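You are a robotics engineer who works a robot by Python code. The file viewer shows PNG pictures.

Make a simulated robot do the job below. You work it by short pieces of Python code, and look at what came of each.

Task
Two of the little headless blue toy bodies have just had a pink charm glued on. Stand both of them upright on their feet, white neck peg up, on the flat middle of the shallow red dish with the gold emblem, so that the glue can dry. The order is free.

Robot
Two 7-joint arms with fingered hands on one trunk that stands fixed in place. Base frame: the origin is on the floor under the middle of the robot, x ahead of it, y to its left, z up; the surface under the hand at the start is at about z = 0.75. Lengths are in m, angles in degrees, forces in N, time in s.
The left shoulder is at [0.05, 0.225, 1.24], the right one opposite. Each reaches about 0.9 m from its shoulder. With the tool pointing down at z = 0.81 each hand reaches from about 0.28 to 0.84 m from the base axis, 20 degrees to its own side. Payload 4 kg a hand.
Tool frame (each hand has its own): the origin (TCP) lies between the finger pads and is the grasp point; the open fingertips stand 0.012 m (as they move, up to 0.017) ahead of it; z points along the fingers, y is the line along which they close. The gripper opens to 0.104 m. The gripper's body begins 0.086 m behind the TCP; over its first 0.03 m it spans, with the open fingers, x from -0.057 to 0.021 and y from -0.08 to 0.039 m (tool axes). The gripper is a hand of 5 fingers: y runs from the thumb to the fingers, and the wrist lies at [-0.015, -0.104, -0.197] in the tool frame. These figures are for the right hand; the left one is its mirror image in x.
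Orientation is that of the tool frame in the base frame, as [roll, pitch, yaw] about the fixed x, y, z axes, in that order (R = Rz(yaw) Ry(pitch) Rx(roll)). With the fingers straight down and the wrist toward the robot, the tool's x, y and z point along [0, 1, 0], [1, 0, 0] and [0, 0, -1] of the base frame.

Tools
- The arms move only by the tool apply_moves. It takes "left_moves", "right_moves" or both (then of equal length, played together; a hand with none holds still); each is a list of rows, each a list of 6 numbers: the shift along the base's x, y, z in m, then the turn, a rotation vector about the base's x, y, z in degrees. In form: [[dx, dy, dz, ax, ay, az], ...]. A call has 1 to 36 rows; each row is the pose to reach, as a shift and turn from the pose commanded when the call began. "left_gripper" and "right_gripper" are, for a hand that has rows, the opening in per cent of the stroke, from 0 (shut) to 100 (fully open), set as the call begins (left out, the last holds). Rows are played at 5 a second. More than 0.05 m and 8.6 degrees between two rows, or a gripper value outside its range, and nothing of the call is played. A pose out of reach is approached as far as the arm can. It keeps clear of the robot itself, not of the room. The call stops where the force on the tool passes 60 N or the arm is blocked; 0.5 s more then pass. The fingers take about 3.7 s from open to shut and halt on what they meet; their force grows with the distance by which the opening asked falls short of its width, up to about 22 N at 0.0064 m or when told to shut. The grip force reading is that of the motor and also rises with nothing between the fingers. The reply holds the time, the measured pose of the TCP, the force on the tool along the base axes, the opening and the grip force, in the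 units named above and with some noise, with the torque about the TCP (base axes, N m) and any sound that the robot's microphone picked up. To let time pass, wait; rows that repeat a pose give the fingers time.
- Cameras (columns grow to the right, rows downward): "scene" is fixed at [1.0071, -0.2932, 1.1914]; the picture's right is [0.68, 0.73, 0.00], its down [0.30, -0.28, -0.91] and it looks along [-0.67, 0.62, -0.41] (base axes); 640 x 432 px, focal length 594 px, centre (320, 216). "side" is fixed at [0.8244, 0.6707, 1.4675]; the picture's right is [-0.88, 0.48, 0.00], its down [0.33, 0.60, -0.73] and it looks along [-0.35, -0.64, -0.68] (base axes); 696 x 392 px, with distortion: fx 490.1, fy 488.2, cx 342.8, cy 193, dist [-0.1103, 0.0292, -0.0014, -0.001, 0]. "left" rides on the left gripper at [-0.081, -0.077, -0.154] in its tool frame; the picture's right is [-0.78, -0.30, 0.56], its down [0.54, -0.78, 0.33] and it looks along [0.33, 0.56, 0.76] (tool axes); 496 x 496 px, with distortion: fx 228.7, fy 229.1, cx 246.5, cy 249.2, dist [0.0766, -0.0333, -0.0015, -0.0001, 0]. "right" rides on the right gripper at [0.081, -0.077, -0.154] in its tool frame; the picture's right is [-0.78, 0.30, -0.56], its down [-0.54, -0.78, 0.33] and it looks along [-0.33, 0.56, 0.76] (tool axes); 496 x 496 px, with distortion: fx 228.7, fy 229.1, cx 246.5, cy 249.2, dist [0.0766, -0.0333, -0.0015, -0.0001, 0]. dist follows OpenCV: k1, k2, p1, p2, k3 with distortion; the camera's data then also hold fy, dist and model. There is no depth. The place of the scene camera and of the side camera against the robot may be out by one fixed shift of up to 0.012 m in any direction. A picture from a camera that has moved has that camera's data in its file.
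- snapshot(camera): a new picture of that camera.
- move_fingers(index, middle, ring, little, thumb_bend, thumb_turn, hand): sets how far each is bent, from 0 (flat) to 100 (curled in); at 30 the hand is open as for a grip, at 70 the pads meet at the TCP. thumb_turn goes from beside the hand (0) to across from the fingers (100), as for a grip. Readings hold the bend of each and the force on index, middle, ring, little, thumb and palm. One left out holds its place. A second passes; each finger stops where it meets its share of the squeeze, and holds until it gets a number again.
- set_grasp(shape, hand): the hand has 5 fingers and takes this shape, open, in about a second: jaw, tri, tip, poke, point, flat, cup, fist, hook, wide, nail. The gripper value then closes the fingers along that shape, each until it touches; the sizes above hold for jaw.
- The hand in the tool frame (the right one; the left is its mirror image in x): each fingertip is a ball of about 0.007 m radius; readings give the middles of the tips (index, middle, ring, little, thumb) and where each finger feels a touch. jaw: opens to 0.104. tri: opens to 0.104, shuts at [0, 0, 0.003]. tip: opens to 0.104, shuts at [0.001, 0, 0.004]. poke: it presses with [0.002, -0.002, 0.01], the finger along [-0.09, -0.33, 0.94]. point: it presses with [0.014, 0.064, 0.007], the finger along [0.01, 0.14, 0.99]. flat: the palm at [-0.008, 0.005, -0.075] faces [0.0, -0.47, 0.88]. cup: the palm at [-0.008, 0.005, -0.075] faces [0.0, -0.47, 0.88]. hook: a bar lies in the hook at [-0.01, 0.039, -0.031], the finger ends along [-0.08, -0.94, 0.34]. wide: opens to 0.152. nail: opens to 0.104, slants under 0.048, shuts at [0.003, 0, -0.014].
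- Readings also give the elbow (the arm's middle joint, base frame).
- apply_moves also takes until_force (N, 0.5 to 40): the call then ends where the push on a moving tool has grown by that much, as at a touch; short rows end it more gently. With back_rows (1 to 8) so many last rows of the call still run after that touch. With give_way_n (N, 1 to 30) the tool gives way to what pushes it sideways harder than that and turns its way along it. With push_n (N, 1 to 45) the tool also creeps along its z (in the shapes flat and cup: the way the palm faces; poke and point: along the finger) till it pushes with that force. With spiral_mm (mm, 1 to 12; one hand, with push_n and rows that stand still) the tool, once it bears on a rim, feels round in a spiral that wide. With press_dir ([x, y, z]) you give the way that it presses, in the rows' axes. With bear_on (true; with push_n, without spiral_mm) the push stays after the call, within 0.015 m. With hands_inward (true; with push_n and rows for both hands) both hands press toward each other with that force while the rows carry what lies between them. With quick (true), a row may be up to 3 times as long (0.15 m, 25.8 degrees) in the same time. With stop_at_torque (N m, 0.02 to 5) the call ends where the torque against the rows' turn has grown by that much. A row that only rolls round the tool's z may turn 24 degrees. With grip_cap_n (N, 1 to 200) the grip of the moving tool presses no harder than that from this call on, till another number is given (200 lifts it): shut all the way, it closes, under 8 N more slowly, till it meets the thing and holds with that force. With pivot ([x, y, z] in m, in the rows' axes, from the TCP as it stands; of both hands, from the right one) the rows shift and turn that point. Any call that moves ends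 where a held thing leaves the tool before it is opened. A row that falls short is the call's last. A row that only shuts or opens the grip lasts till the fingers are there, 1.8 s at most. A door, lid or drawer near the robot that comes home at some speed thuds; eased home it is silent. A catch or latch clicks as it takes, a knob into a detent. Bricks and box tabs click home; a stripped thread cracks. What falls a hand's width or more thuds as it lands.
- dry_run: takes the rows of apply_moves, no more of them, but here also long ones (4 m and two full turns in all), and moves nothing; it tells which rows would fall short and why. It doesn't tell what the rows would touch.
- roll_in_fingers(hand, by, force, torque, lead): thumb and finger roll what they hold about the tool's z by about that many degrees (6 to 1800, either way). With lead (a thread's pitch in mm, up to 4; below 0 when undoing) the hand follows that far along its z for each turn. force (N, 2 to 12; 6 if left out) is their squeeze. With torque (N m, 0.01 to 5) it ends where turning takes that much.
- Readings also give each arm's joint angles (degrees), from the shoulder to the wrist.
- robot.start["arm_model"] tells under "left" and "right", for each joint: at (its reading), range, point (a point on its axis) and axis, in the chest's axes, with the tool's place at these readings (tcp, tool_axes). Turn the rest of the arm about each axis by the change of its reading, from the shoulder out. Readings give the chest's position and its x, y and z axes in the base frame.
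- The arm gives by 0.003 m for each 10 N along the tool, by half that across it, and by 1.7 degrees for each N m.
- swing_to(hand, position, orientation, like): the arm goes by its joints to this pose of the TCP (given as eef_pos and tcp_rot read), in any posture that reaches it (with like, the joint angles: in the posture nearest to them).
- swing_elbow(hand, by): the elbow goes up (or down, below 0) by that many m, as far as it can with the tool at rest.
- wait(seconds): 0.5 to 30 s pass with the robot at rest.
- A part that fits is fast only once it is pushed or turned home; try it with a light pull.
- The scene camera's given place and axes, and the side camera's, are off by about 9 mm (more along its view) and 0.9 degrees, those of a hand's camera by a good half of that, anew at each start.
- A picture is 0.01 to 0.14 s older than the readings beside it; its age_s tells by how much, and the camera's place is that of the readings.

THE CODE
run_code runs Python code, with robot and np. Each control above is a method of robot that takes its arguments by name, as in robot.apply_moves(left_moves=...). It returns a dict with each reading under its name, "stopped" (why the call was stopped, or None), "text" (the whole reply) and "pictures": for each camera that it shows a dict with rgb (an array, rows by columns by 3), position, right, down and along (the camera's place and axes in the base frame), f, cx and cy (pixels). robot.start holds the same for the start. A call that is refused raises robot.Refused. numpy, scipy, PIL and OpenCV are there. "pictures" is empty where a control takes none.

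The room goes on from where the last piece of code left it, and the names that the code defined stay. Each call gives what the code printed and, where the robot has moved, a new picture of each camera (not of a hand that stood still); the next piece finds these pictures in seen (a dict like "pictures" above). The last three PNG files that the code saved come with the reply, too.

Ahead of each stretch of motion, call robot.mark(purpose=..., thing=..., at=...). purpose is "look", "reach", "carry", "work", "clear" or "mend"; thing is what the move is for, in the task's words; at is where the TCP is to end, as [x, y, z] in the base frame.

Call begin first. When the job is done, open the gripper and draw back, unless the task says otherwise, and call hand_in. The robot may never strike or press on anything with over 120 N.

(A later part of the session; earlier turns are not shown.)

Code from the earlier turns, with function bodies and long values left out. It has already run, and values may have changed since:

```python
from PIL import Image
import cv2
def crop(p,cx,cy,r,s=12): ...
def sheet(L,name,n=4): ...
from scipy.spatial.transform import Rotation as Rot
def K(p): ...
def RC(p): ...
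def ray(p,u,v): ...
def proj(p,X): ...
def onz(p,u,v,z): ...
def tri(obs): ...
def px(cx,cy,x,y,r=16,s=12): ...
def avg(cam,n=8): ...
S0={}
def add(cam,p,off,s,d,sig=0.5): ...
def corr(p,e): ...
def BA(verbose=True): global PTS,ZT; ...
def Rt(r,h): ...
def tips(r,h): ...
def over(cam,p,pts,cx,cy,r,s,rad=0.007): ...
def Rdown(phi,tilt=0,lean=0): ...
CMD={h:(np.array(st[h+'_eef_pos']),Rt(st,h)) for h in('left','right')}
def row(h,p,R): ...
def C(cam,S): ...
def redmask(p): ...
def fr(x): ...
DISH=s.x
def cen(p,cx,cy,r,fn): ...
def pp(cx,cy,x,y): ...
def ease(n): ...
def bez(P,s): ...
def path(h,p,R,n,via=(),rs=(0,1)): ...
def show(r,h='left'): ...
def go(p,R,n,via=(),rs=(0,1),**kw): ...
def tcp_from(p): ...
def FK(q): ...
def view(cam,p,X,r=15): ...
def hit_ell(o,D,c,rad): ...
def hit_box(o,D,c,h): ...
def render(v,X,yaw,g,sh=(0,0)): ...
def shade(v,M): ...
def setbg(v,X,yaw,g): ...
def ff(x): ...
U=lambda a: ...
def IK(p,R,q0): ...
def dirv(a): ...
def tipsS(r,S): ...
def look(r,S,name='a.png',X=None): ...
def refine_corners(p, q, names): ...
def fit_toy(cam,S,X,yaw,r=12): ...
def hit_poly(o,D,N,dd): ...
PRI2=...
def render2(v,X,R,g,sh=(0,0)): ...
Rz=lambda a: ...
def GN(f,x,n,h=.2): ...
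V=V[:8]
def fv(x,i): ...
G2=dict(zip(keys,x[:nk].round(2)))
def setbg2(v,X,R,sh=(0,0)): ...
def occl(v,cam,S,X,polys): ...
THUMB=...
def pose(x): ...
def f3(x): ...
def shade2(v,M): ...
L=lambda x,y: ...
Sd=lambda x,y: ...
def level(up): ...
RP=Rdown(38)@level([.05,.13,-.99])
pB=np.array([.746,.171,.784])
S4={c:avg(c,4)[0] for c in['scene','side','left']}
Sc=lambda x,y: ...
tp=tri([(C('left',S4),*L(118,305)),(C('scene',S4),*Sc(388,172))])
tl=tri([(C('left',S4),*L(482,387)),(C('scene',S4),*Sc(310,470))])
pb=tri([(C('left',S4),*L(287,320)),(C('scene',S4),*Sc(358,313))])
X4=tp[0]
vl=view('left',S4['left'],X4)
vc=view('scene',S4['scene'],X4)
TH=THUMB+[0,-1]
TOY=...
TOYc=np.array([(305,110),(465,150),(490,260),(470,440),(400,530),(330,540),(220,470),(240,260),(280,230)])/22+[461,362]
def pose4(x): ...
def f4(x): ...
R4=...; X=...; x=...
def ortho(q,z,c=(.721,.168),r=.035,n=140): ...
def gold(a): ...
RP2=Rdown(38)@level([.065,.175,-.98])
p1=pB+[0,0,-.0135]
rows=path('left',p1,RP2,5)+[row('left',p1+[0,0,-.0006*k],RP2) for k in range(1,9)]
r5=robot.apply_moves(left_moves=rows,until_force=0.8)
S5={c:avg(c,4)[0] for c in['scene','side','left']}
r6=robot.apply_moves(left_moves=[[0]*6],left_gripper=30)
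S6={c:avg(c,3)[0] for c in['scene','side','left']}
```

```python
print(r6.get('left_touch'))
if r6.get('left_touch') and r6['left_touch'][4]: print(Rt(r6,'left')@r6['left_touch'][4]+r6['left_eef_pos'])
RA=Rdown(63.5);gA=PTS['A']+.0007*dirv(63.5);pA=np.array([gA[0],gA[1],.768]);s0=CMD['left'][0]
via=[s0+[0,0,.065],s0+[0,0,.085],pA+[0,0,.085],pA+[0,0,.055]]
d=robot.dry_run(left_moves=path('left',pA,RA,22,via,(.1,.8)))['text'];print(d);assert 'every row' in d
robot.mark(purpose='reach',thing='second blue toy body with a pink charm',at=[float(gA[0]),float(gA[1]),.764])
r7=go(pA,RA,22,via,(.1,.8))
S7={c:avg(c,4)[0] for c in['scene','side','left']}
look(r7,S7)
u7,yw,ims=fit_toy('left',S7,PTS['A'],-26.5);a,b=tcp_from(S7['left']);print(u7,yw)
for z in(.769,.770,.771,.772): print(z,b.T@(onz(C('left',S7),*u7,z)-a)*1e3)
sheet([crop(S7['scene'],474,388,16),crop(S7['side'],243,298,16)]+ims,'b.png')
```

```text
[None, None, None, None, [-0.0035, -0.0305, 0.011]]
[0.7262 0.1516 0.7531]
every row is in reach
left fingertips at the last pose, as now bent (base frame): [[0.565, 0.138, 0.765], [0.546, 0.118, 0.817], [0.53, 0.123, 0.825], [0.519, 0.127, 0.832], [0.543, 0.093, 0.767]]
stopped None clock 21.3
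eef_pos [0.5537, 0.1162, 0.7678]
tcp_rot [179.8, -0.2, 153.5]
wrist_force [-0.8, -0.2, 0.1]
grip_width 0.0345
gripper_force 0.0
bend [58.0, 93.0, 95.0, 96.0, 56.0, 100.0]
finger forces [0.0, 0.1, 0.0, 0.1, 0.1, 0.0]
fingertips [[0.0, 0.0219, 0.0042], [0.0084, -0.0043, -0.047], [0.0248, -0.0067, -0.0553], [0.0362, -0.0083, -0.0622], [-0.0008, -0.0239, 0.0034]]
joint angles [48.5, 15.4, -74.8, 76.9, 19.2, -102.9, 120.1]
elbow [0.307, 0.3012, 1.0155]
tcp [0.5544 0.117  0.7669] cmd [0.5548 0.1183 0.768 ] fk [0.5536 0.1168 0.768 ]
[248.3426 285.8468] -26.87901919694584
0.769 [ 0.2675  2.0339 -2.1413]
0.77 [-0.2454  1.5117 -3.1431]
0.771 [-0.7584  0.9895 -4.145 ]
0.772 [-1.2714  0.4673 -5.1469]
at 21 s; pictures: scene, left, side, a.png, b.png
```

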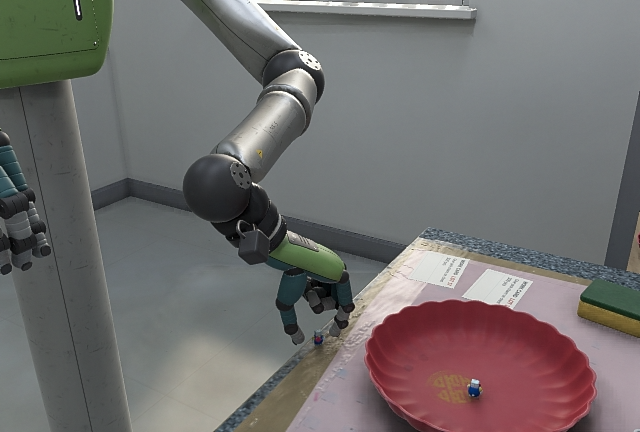

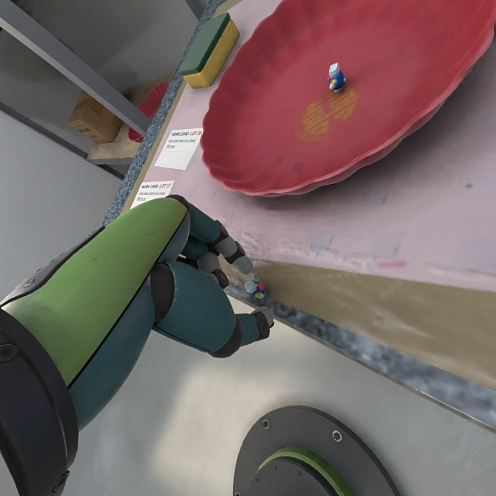

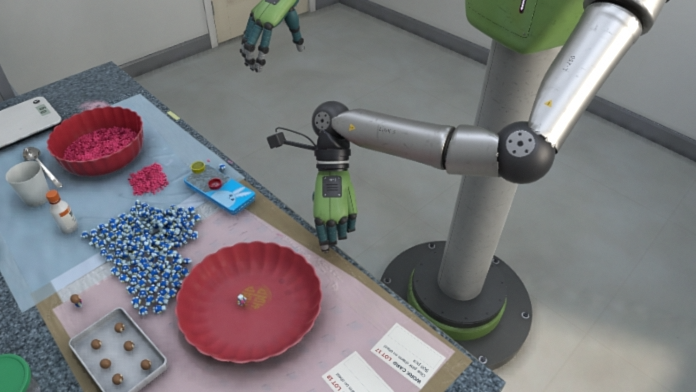

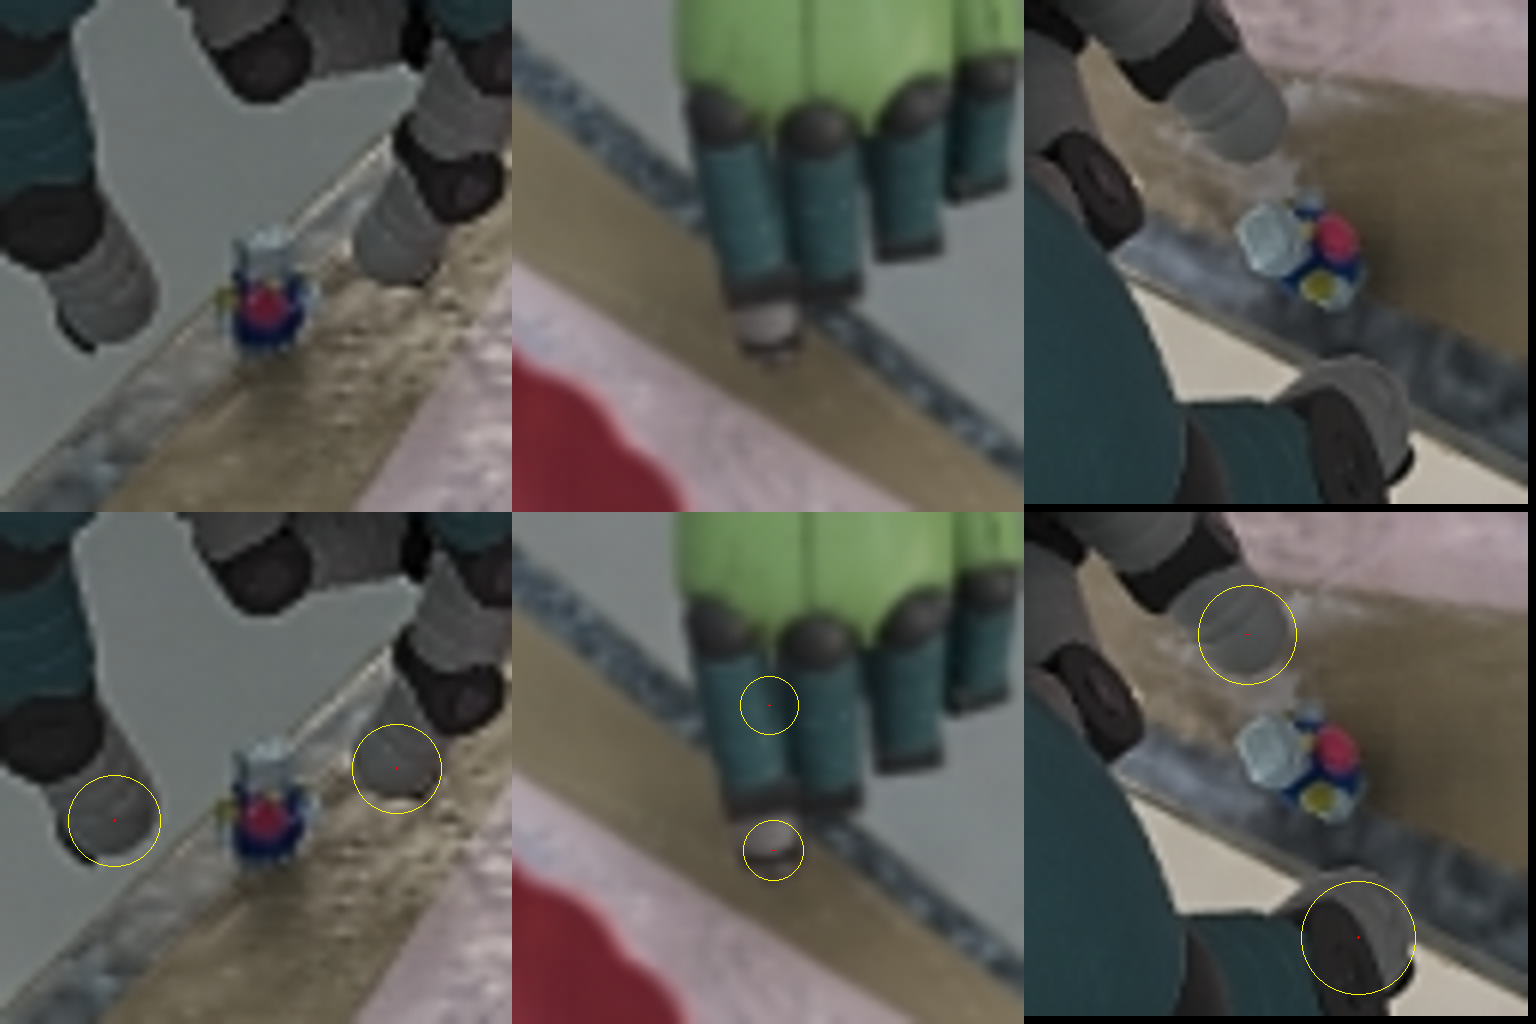

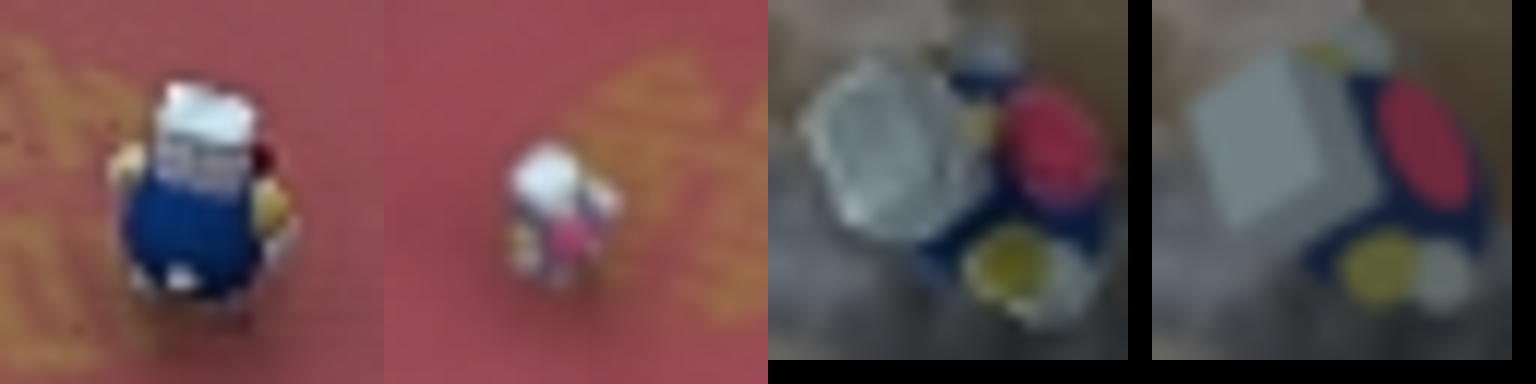

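```python
pg=pA+.0023*dirv(63.5)+[0,0,-.0047]
r8=go(pg,RA,2,left_gripper=19)
S8={c:avg(c,3)[0] for c in['scene','side','left']}
look(r8,S8)
u8,yw,ims=fit_toy('left',S8,PTS['A'],-26.5);a,b=tcp_from(S8['left']);print(u8,yw)
for z in(.769,.770,.771,.772): print(z,b.T@(onz(C('left',S8),*u8,z)-a)*1e3)
```

```text
stopped None clock 22.2
eef_pos [0.5551, 0.119, 0.7653]
tcp_rot [179.8, -0.1, 153.5]
wrist_force [-0.1, -0.8, -0.5]
grip_width 0.0252
gripper_force 0.7
bend [61.0, 93.0, 95.0, 96.0, 60.0, 100.0]
finger forces [0.0, 0.1, 0.0, 0.1, 0.0, 0.1]
fingertips [[-0.0001, 0.0177, 0.004], [0.0084, -0.0043, -0.047], [0.0248, -0.0067, -0.0553], [0.0362, -0.0083, -0.0622], [-0.0003, -0.0197, 0.0029]]
joint angles [49.0, 15.7, -76.0, 76.4, 20.0, -101.9, 120.7]
elbow [0.3109, 0.2997, 1.0228]
tcp [0.5553 0.1198 0.7642] cmd [0.5558 0.1204 0.7633] fk [0.5548 0.1193 0.7641]
[247.0314 287.9588] -28.46419832061947
0.769 [ 0.5433 -0.3249 -4.8495]
0.77 [ 0.0188 -0.8405 -5.8513]
0.771 [-0.5058 -1.3562 -6.8531]
0.772 [-1.0303 -1.8718 -7.8548]
at 22 s; pictures: scene, left, side, a.png
```

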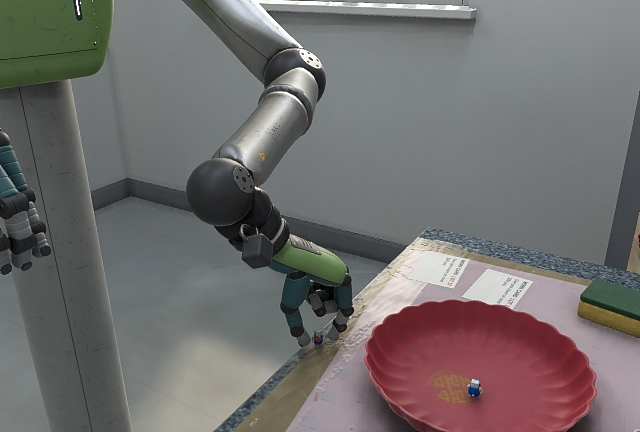

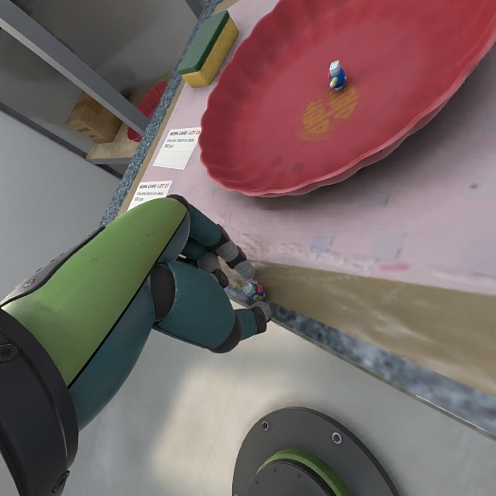

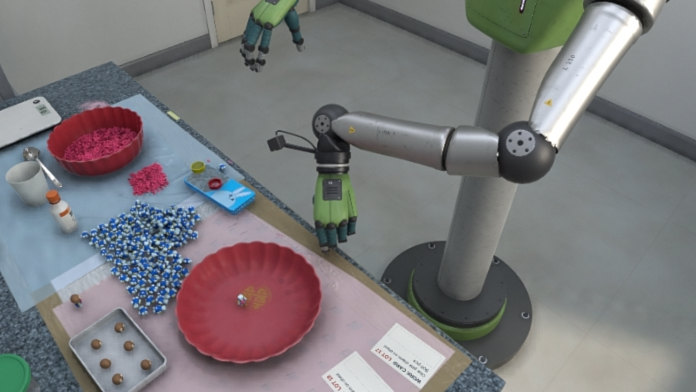

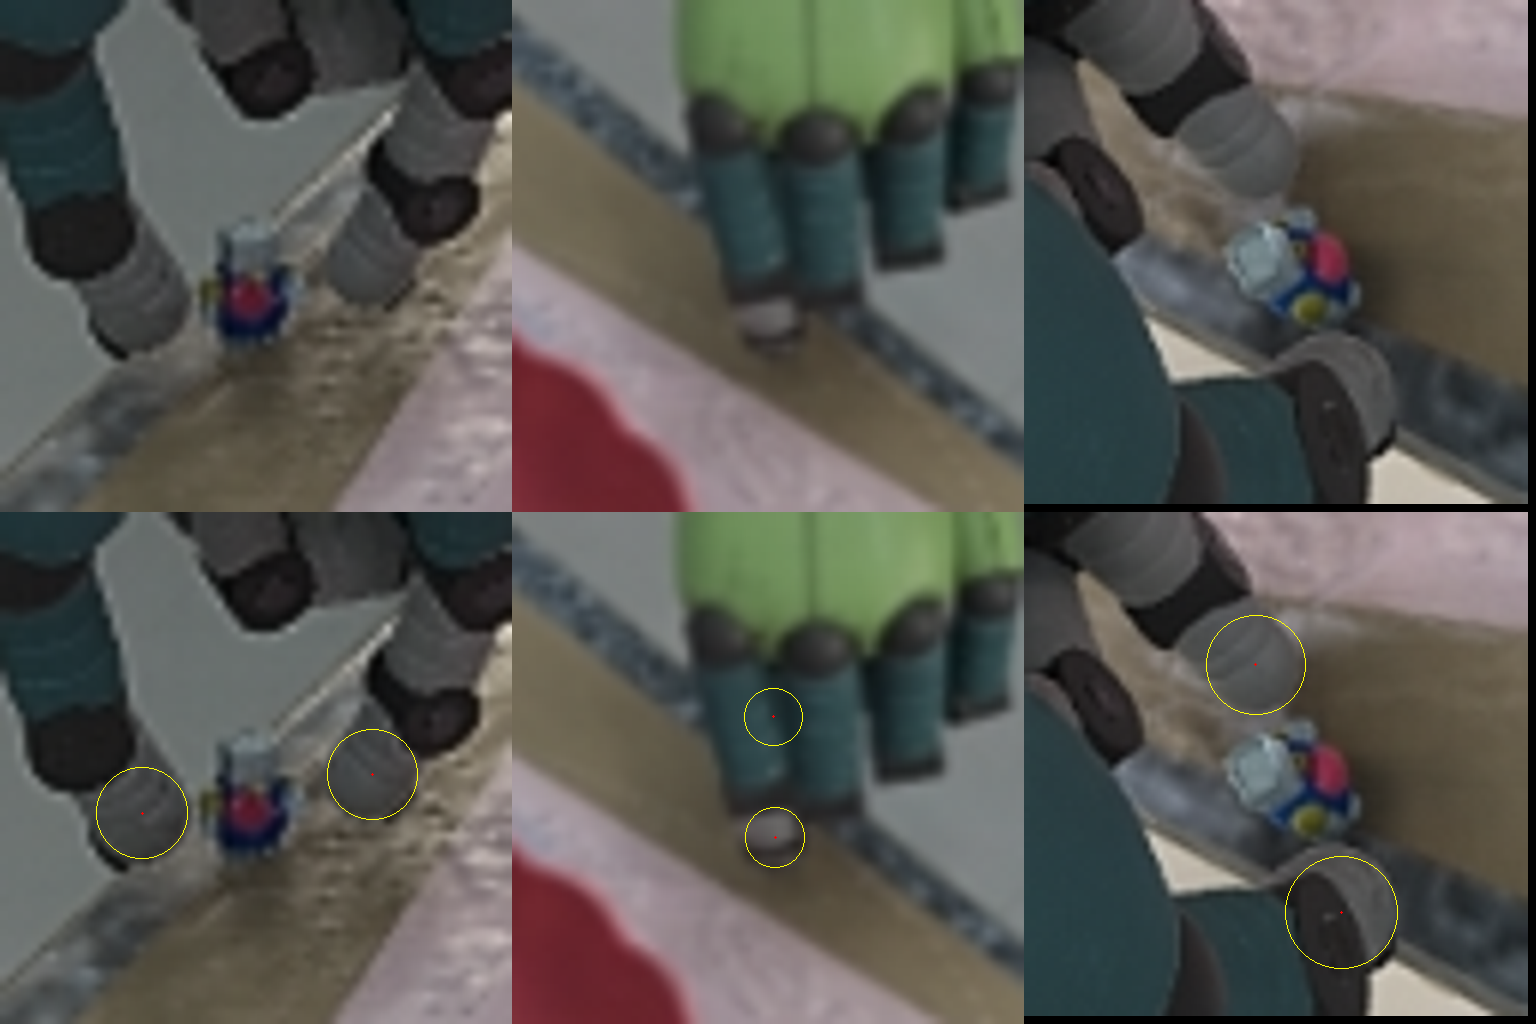

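```python
r9=robot.apply_moves(left_moves=[[0]*6],left_gripper=0,grip_cap_n=3);show(r9);print(r9.get('left_touch'))
S9={c:avg(c,3)[0] for c in['scene','side','left']}
look(r9,S9)
sheet([crop(S8['scene'],318,337,16,22),crop(S9['scene'],318,337,16,22),crop(S8['left'],256,291,16,22),crop(S9['left'],256,291,16,22)],'b.png',2)
```

```text
stopped None clock 23.5
eef_pos [0.5549, 0.119, 0.7653]
tcp_rot [179.8, -0.1, 153.5]
wrist_force [-0.3, 0.2, 1.0]
grip_width 0.0102
gripper_force 2.7
bend [67.0, 95.0, 97.0, 98.0, 65.0, 100.0]
finger forces [2.7, 0.0, 0.1, 0.1, 2.5, 0.0]
fingertips [[-0.0005, 0.0101, 0.0041], [0.009, -0.0037, -0.0502], [0.0241, -0.007, -0.0585], [0.0365, -0.0078, -0.0652], [0.0007, -0.016, 0.0031]]
joint angles [49.0, 15.7, -76.0, 76.4, 20.0, -101.9, 120.7]
elbow [0.3117, 0.2977, 1.0196]
[[-0.0022, 0.0041, 0.0052], None, None, None, [-0.0009, -0.0087, 0.0052]]
tcp [0.5551 0.1197 0.7642] cmd [0.5558 0.1204 0.7633] fk [0.5548 0.1193 0.7641]
at 23 s; pictures: scene, left, side, a.png, b.png
```

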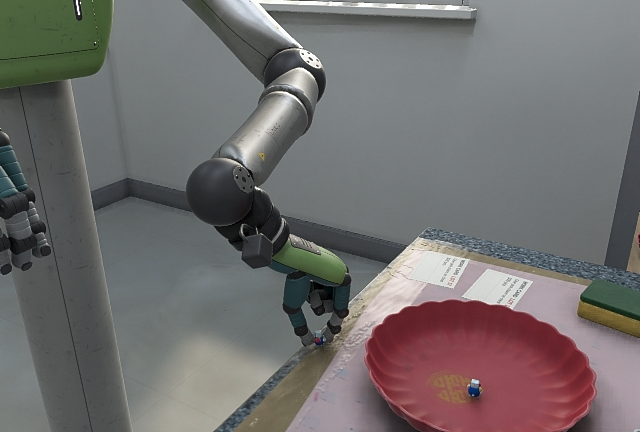

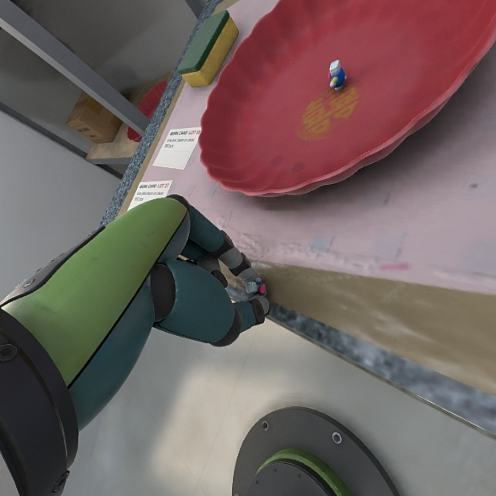

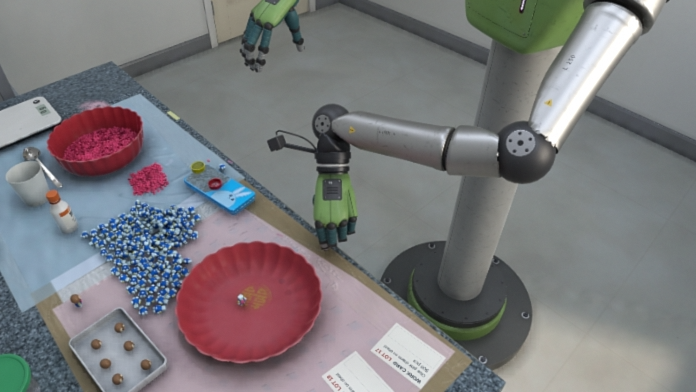

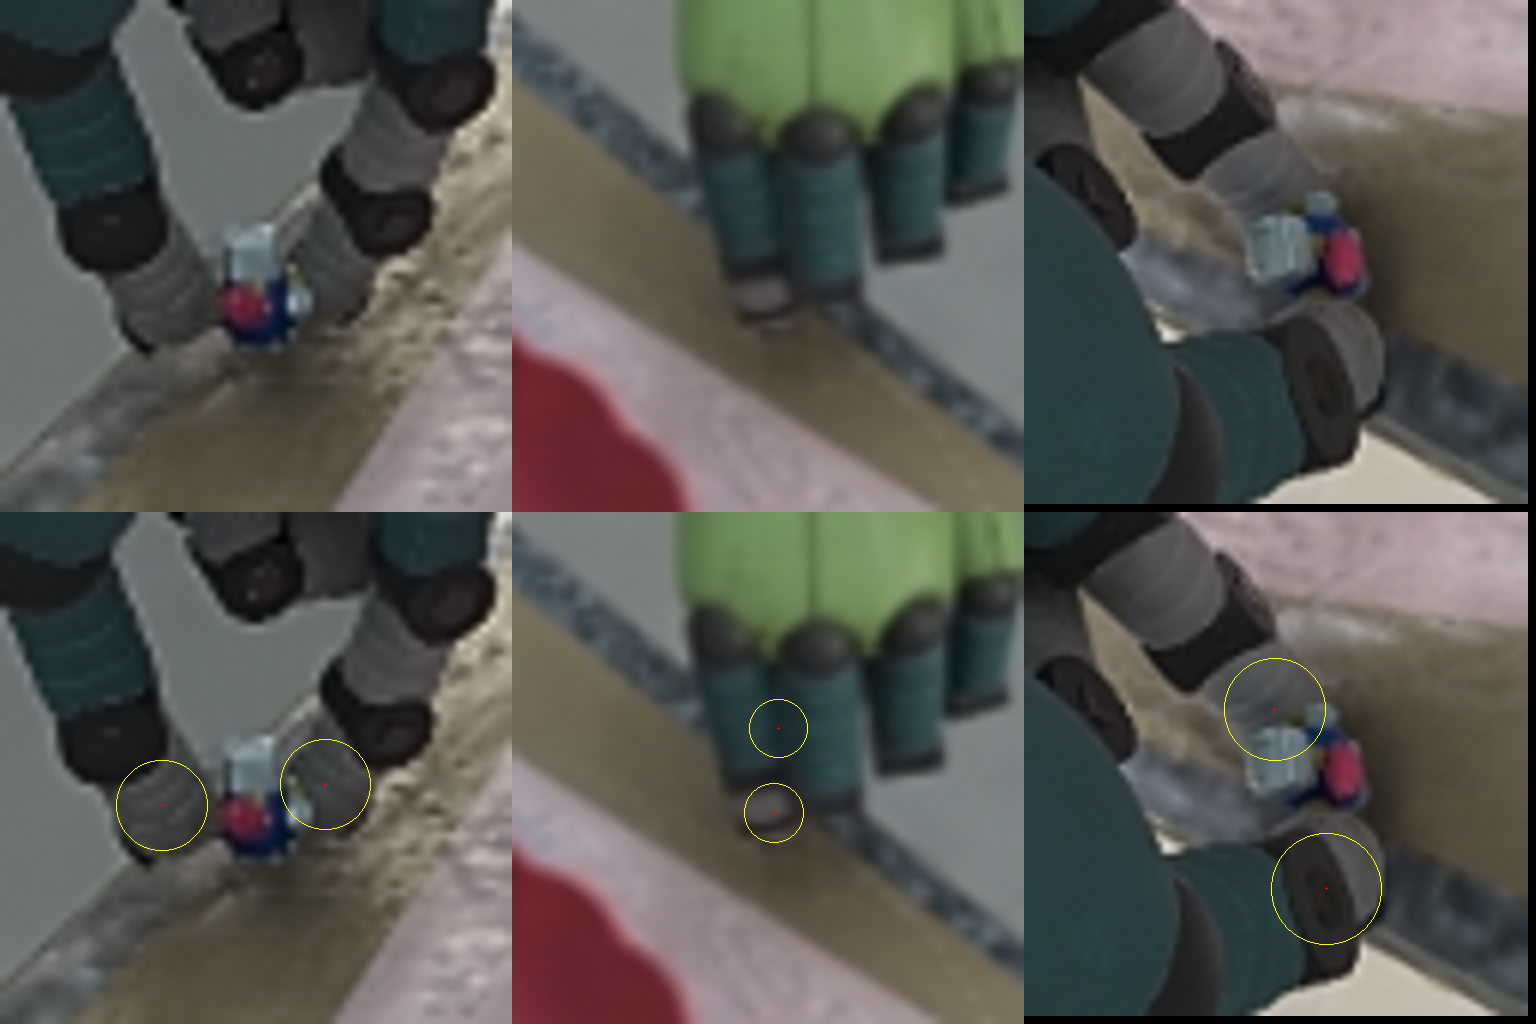

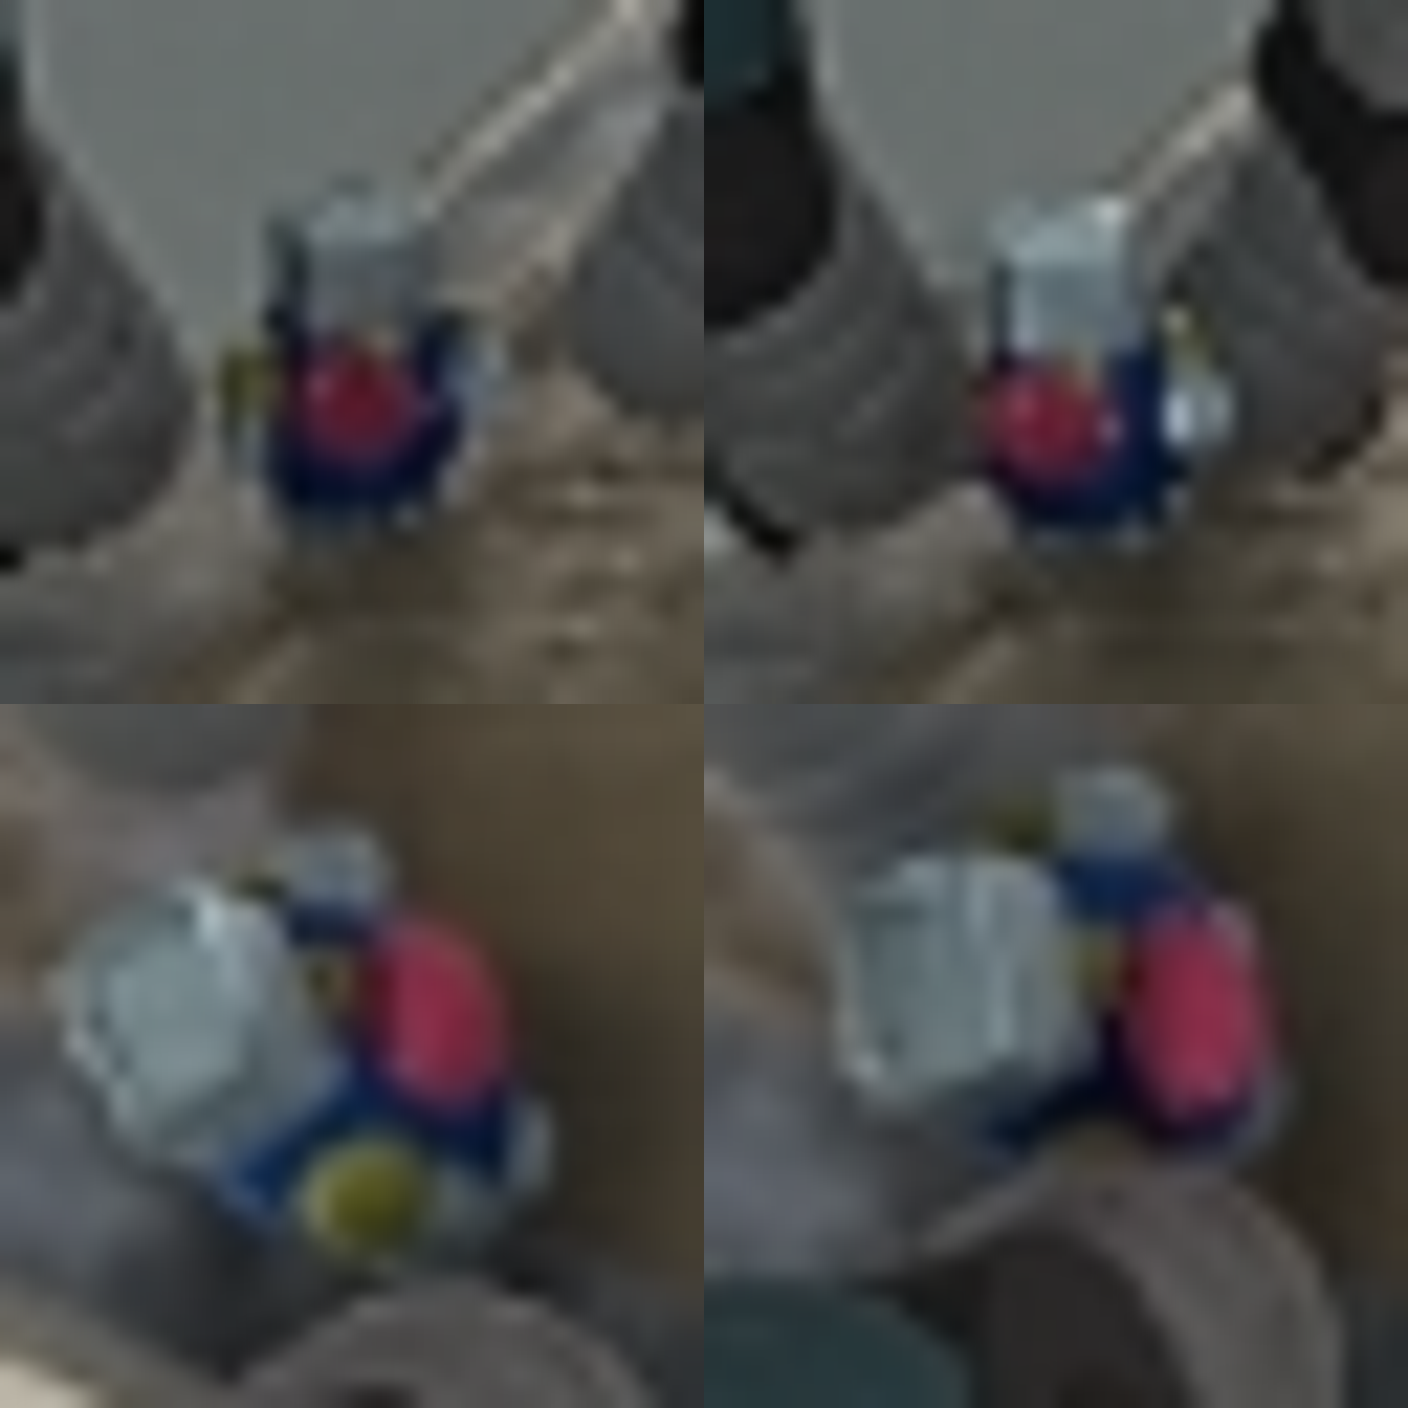

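```python
Sa=lambda x,y:(302+x/22-.5,321+y/22-.5)
F8=[((350,222),(160,320)),((358,402),(440,310)),((470,375),(335,170)),((365,345),(330,275))]
F9=[((355,228),(215,275)),((345,422),(495,315)),((492,408),(410,110)),((372,365),(390,265))]
Q8=np.array([tri([(C('scene',S8),*Sa(*a)),(C('left',S8),*L(*b))])[0] for a,b in F8]);Q9=np.array([tri([(C('scene',S8),*Sa(*a)),(C('left',S8),*L(*b))])[0] for a,b in F9])
print((Q8-Q8[0])*1e3,(Q9-Q8[0])*1e3)
Rk,e=Rot.align_vectors(Q9-Q9.mean(0),Q8-Q8.mean(0));print(Rk.as_rotvec(degrees=True),e,'up tool',RA.T@Rk.apply([0,0,1]))
def fit6(S,X0,yaw0,gains=(.7,.65)):
    vv=[view('left',S['left'],X0),view('scene',S['scene'],X0)]
    for v,g in zip(vv,gains): v['gain']=g;v['lam']=12;v['pri']=PRI2*g;v['pri'][8]=np.array([190,45,90])*g
    ps=lambda x:(X0+x[:3]*1e-3,Rot.from_rotvec([x[3]*8,x[4]*8,0],degrees=True).as_matrix()@Rz(yaw0+x[5]*10))
    def f(x):
        X,R=ps(x);return np.r_[shade2(vv[0],render2(vv[0],X,R,G2,x[6:8]))[1],shade2(vv[1],render2(vv[1],X,R,G2))[1],x[6:8]/.4]
    x=np.zeros(8)
    for k in range(4):
        setbg2(vv[0],*ps(x),x[6:8]);setbg2(vv[1],*ps(x));x,c_,sd=GN(f,x,5)
    X,R=ps(x);print(x,c_,'up',R[:,2],'tool',CMD['left'][1].T@R[:,2],'feet',X-.021*R[:,2])
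    return X,R,[U(vv[0]['img']*1.4),U(1.4*shade2(vv[0],render2(vv[0],X,R,G2,x[6:8]))[0]),U(vv[1]['img']*1.4),U(1.4*shade2(vv[1],render2(vv[1],X,R,G2))[0])]
f8=fit6(S8,Q8[0],-27);f9=fit6(S9,Q9[0],-50);sheet(f8[2]+f9[2],'a.png')
print('first body',tri([(C('scene',S7),*pp(474,388,205,112)),(C('side',S7),*pp(243,298,547,172))]))
```

```text
[[ 0.      0.      0.    ]
 [ 5.3315 -4.534  -7.2367]
 [ 6.3737  3.2179 -8.6212]
 [ 4.0649 -2.1748 -4.7892]] [[ 2.9707 -2.3493  2.196 ]
 [ 6.5414 -6.6693 -6.9188]
 [ 9.8759  1.6729 -8.2546]
 [ 5.7937 -3.6059 -4.8068]]
[  9.6167   8.0129 -14.0734] 0.0017191769060979206 up tool [-0.1858 -0.1106 -0.9763]
[ 2.3526 -1.9128  2.3351 -0.179   0.2746  0.1175  1.429   0.0132] 2755.419579474527 up [0.0383 0.025  0.999 ] tool [-0.0232  0.0395 -0.999 ] feet [0.5557 0.1157 0.7514]
[ 0.1598 -0.1774 -0.892   0.4987  0.0307  0.7365  0.7709  0.6837] 3307.3424332602135 up [ 0.0043 -0.0696  0.9976] tool [-0.0349 -0.0603 -0.9976] feet [0.5572 0.1171 0.7504]
first body (array([0.7441, 0.1715, 0.773 ]), [array([-0.2, -0.2]), array([-0.1,  0.1])])
at 23 s; pictures: a.png
```

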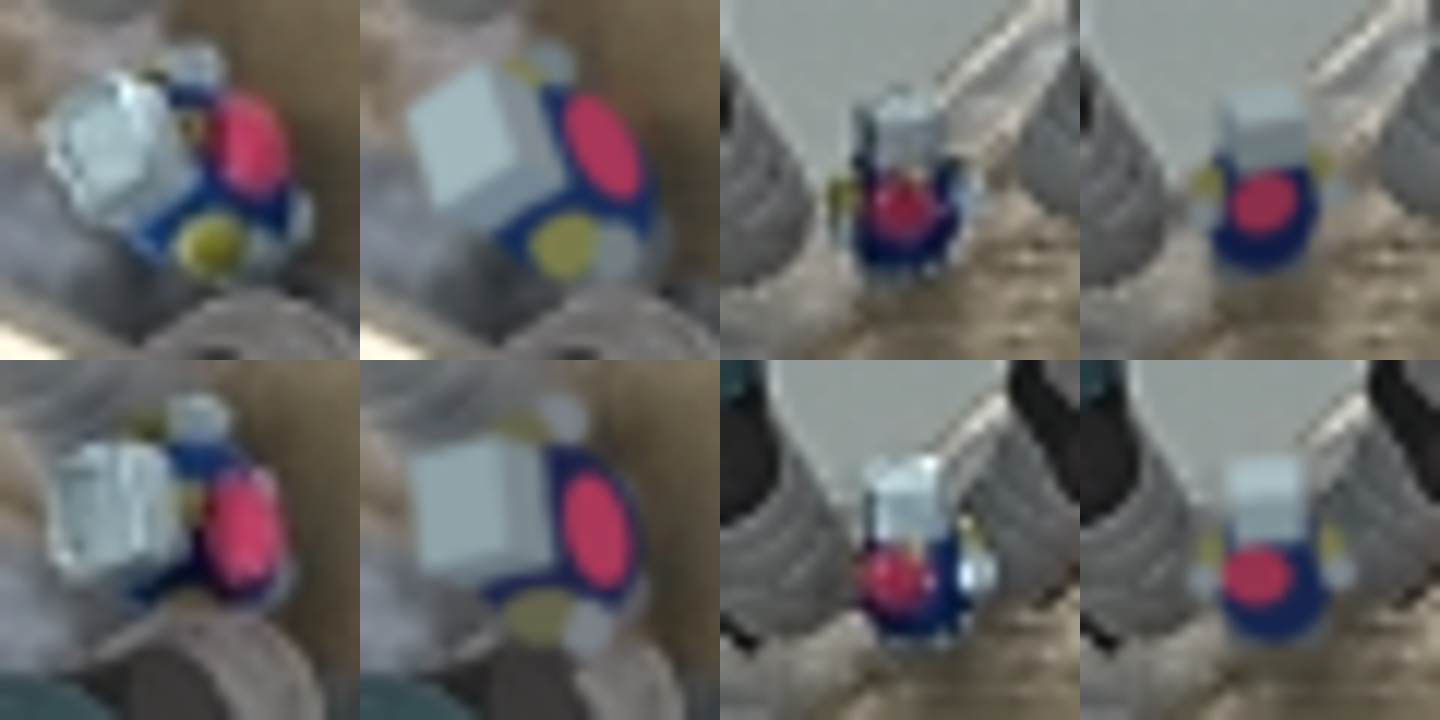

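```python
RQ=Rdown(40)@level([-.04,-.06,-1]);pQ=np.array([.719,.210,.780]);s0=CMD['left'][0]
via=[s0+[0,0,.11],[pQ[0],pQ[1],.87]]
d=robot.dry_run(left_moves=path('left',pQ,RQ,18,via,(.08,.95)))['text'];print(d);assert 'every row' in d
for s in np.arange(.1,.6,.05):
    b=bez([s0,*via,pQ],s);print(round(np.linalg.norm(b[:2]-DISH[:2])-DISH[3],3),round(b[2]-.016-.788,3),end=' | ')
robot.mark(purpose='carry',thing='second blue toy body with a pink charm',at=[pQ[0],pQ[1],.767])
r10=go(pQ,RQ,18,via,(.08,.95));print(r10.get('left_touch'))
S10={c:avg(c,4)[0] for c in['scene','side','left']}
look(r10,S10)
a9,b9=tcp_from(S9['left']);a,b=tcp_from(S10['left'])
f10=fit6(S10,a+b@b9.T@(f9[0]-a9),-68);sheet(f10[2],'b.png')
```

```text
every row is in reach
left fingertips at the last pose, as now bent (base frame): [[0.728, 0.215, 0.776], [0.712, 0.217, 0.831], [0.7, 0.227, 0.839], [0.691, 0.236, 0.845], [0.708, 0.2, 0.778]]
0.063 -0.011 | 0.057 0.001 | 0.049 0.012 | 0.039 0.021 | 0.028 0.028 | 0.016 0.034 | 0.003 0.039 | -0.01 0.041 | -0.024 0.043 | -0.037 0.042 | stopped stopped in row 4 (left hand): the held thing left the tool; the commanded pose is now the measured one clock 24.7
eef_pos [0.5672, 0.1253, 0.8078]
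tcp_rot [-179.8, -0.1, 151.3]
wrist_force [0.3, -0.3, 0.6]
grip_width 0.0004
gripper_force 0.0
bend [69.0, 93.0, 95.0, 97.0, 69.0, 100.0]
finger forces [0.0, 0.0, 0.0, 0.1, 0.0, 0.1]
fingertips [[-0.0005, 0.0057, 0.0029], [0.0081, -0.0029, -0.0484], [0.025, -0.007, -0.0558], [0.0359, -0.008, -0.061], [0.0002, -0.0086, 0.0034]]
joint angles [52.0, 17.8, -73.7, 80.8, 21.7, -104.9, 116.5]
elbow [0.3216, 0.3116, 1.0355]
None
tcp [0.5677 0.1252 0.8075] cmd [0.5672 0.1253 0.8078] fk [0.5681 0.1251 0.8087]
[-1.6552  3.6599 -2.9506  1.9118  1.1372  2.0557 -2.4678  2.5012] 5313.655126204535 up [ 0.1562 -0.2627  0.9522] tool [-0.2615 -0.1587 -0.9521] feet [0.5649 0.1302 0.7917]
at 25 s; pictures: scene, left, side, a.png, b.png
```

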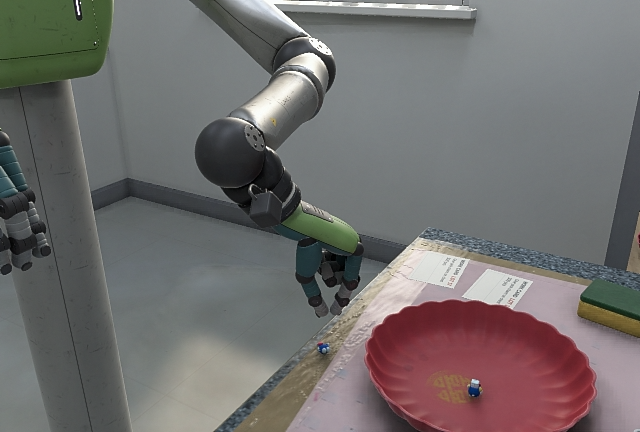

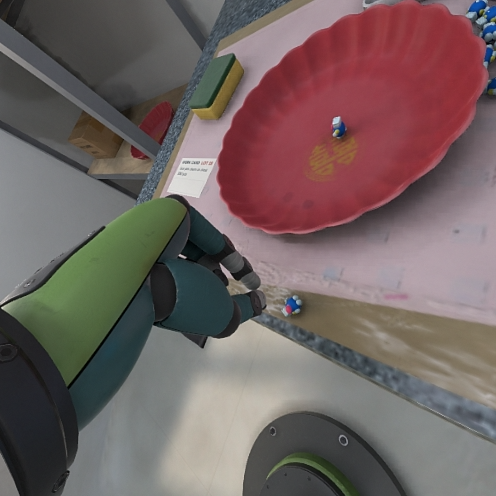

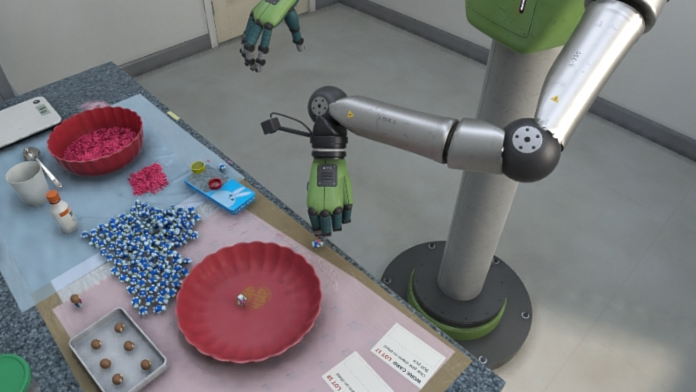

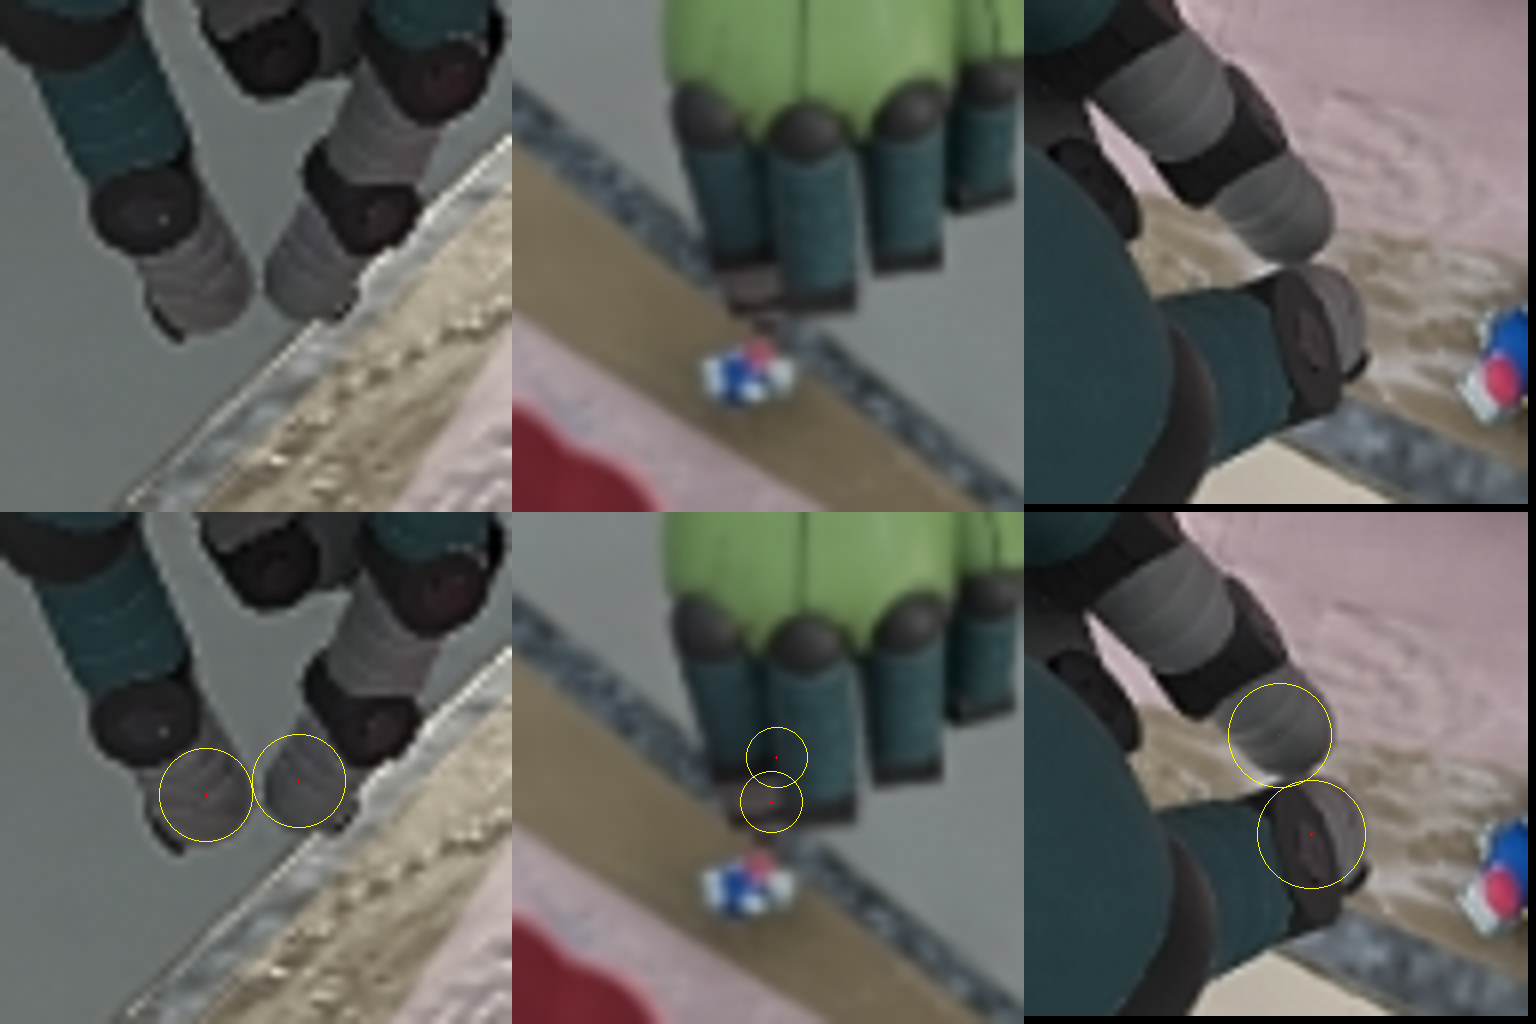

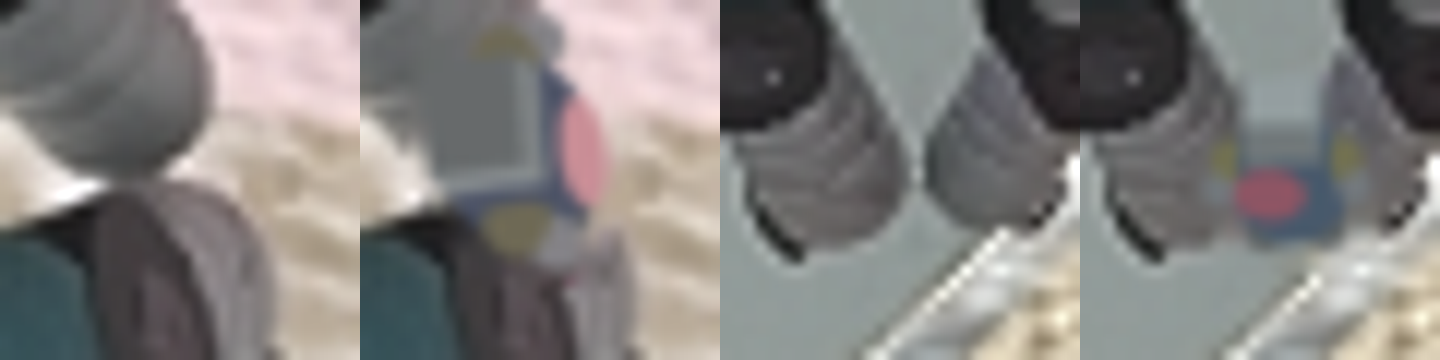

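```python
S10['right']=avg('right',4)[0]
print(tri([(C('scene',S10),323,348),(C('side',S10),317,244),(C('left',S10),292,305)]))
Xc=tri([(C('scene',S10),323,348),(C('side',S10),317,244),(C('left',S10),292,305)])[0]
ur=np.round(proj(C('right',S10),Xc)[0]).astype(int)
sheet([crop(S10['scene'],323,348,16,22),crop(S10['side'],317,244,16,22),crop(S10['left'],292,305,16,22),crop(S10['right'],*ur,16,22)],'a.png',2)
Image.fromarray(S5['left']['rgb'][50:260,340:496]).resize((156*7,210*7),Image.BICUBIC).save('b.png')
```

```text
(array([0.5697, 0.1124, 0.7548]), [array([ 0.2, -0.1]), array([-0.,  0.]), array([0.1, 0.3])])
at 25 s; pictures: a.png, b.png
```

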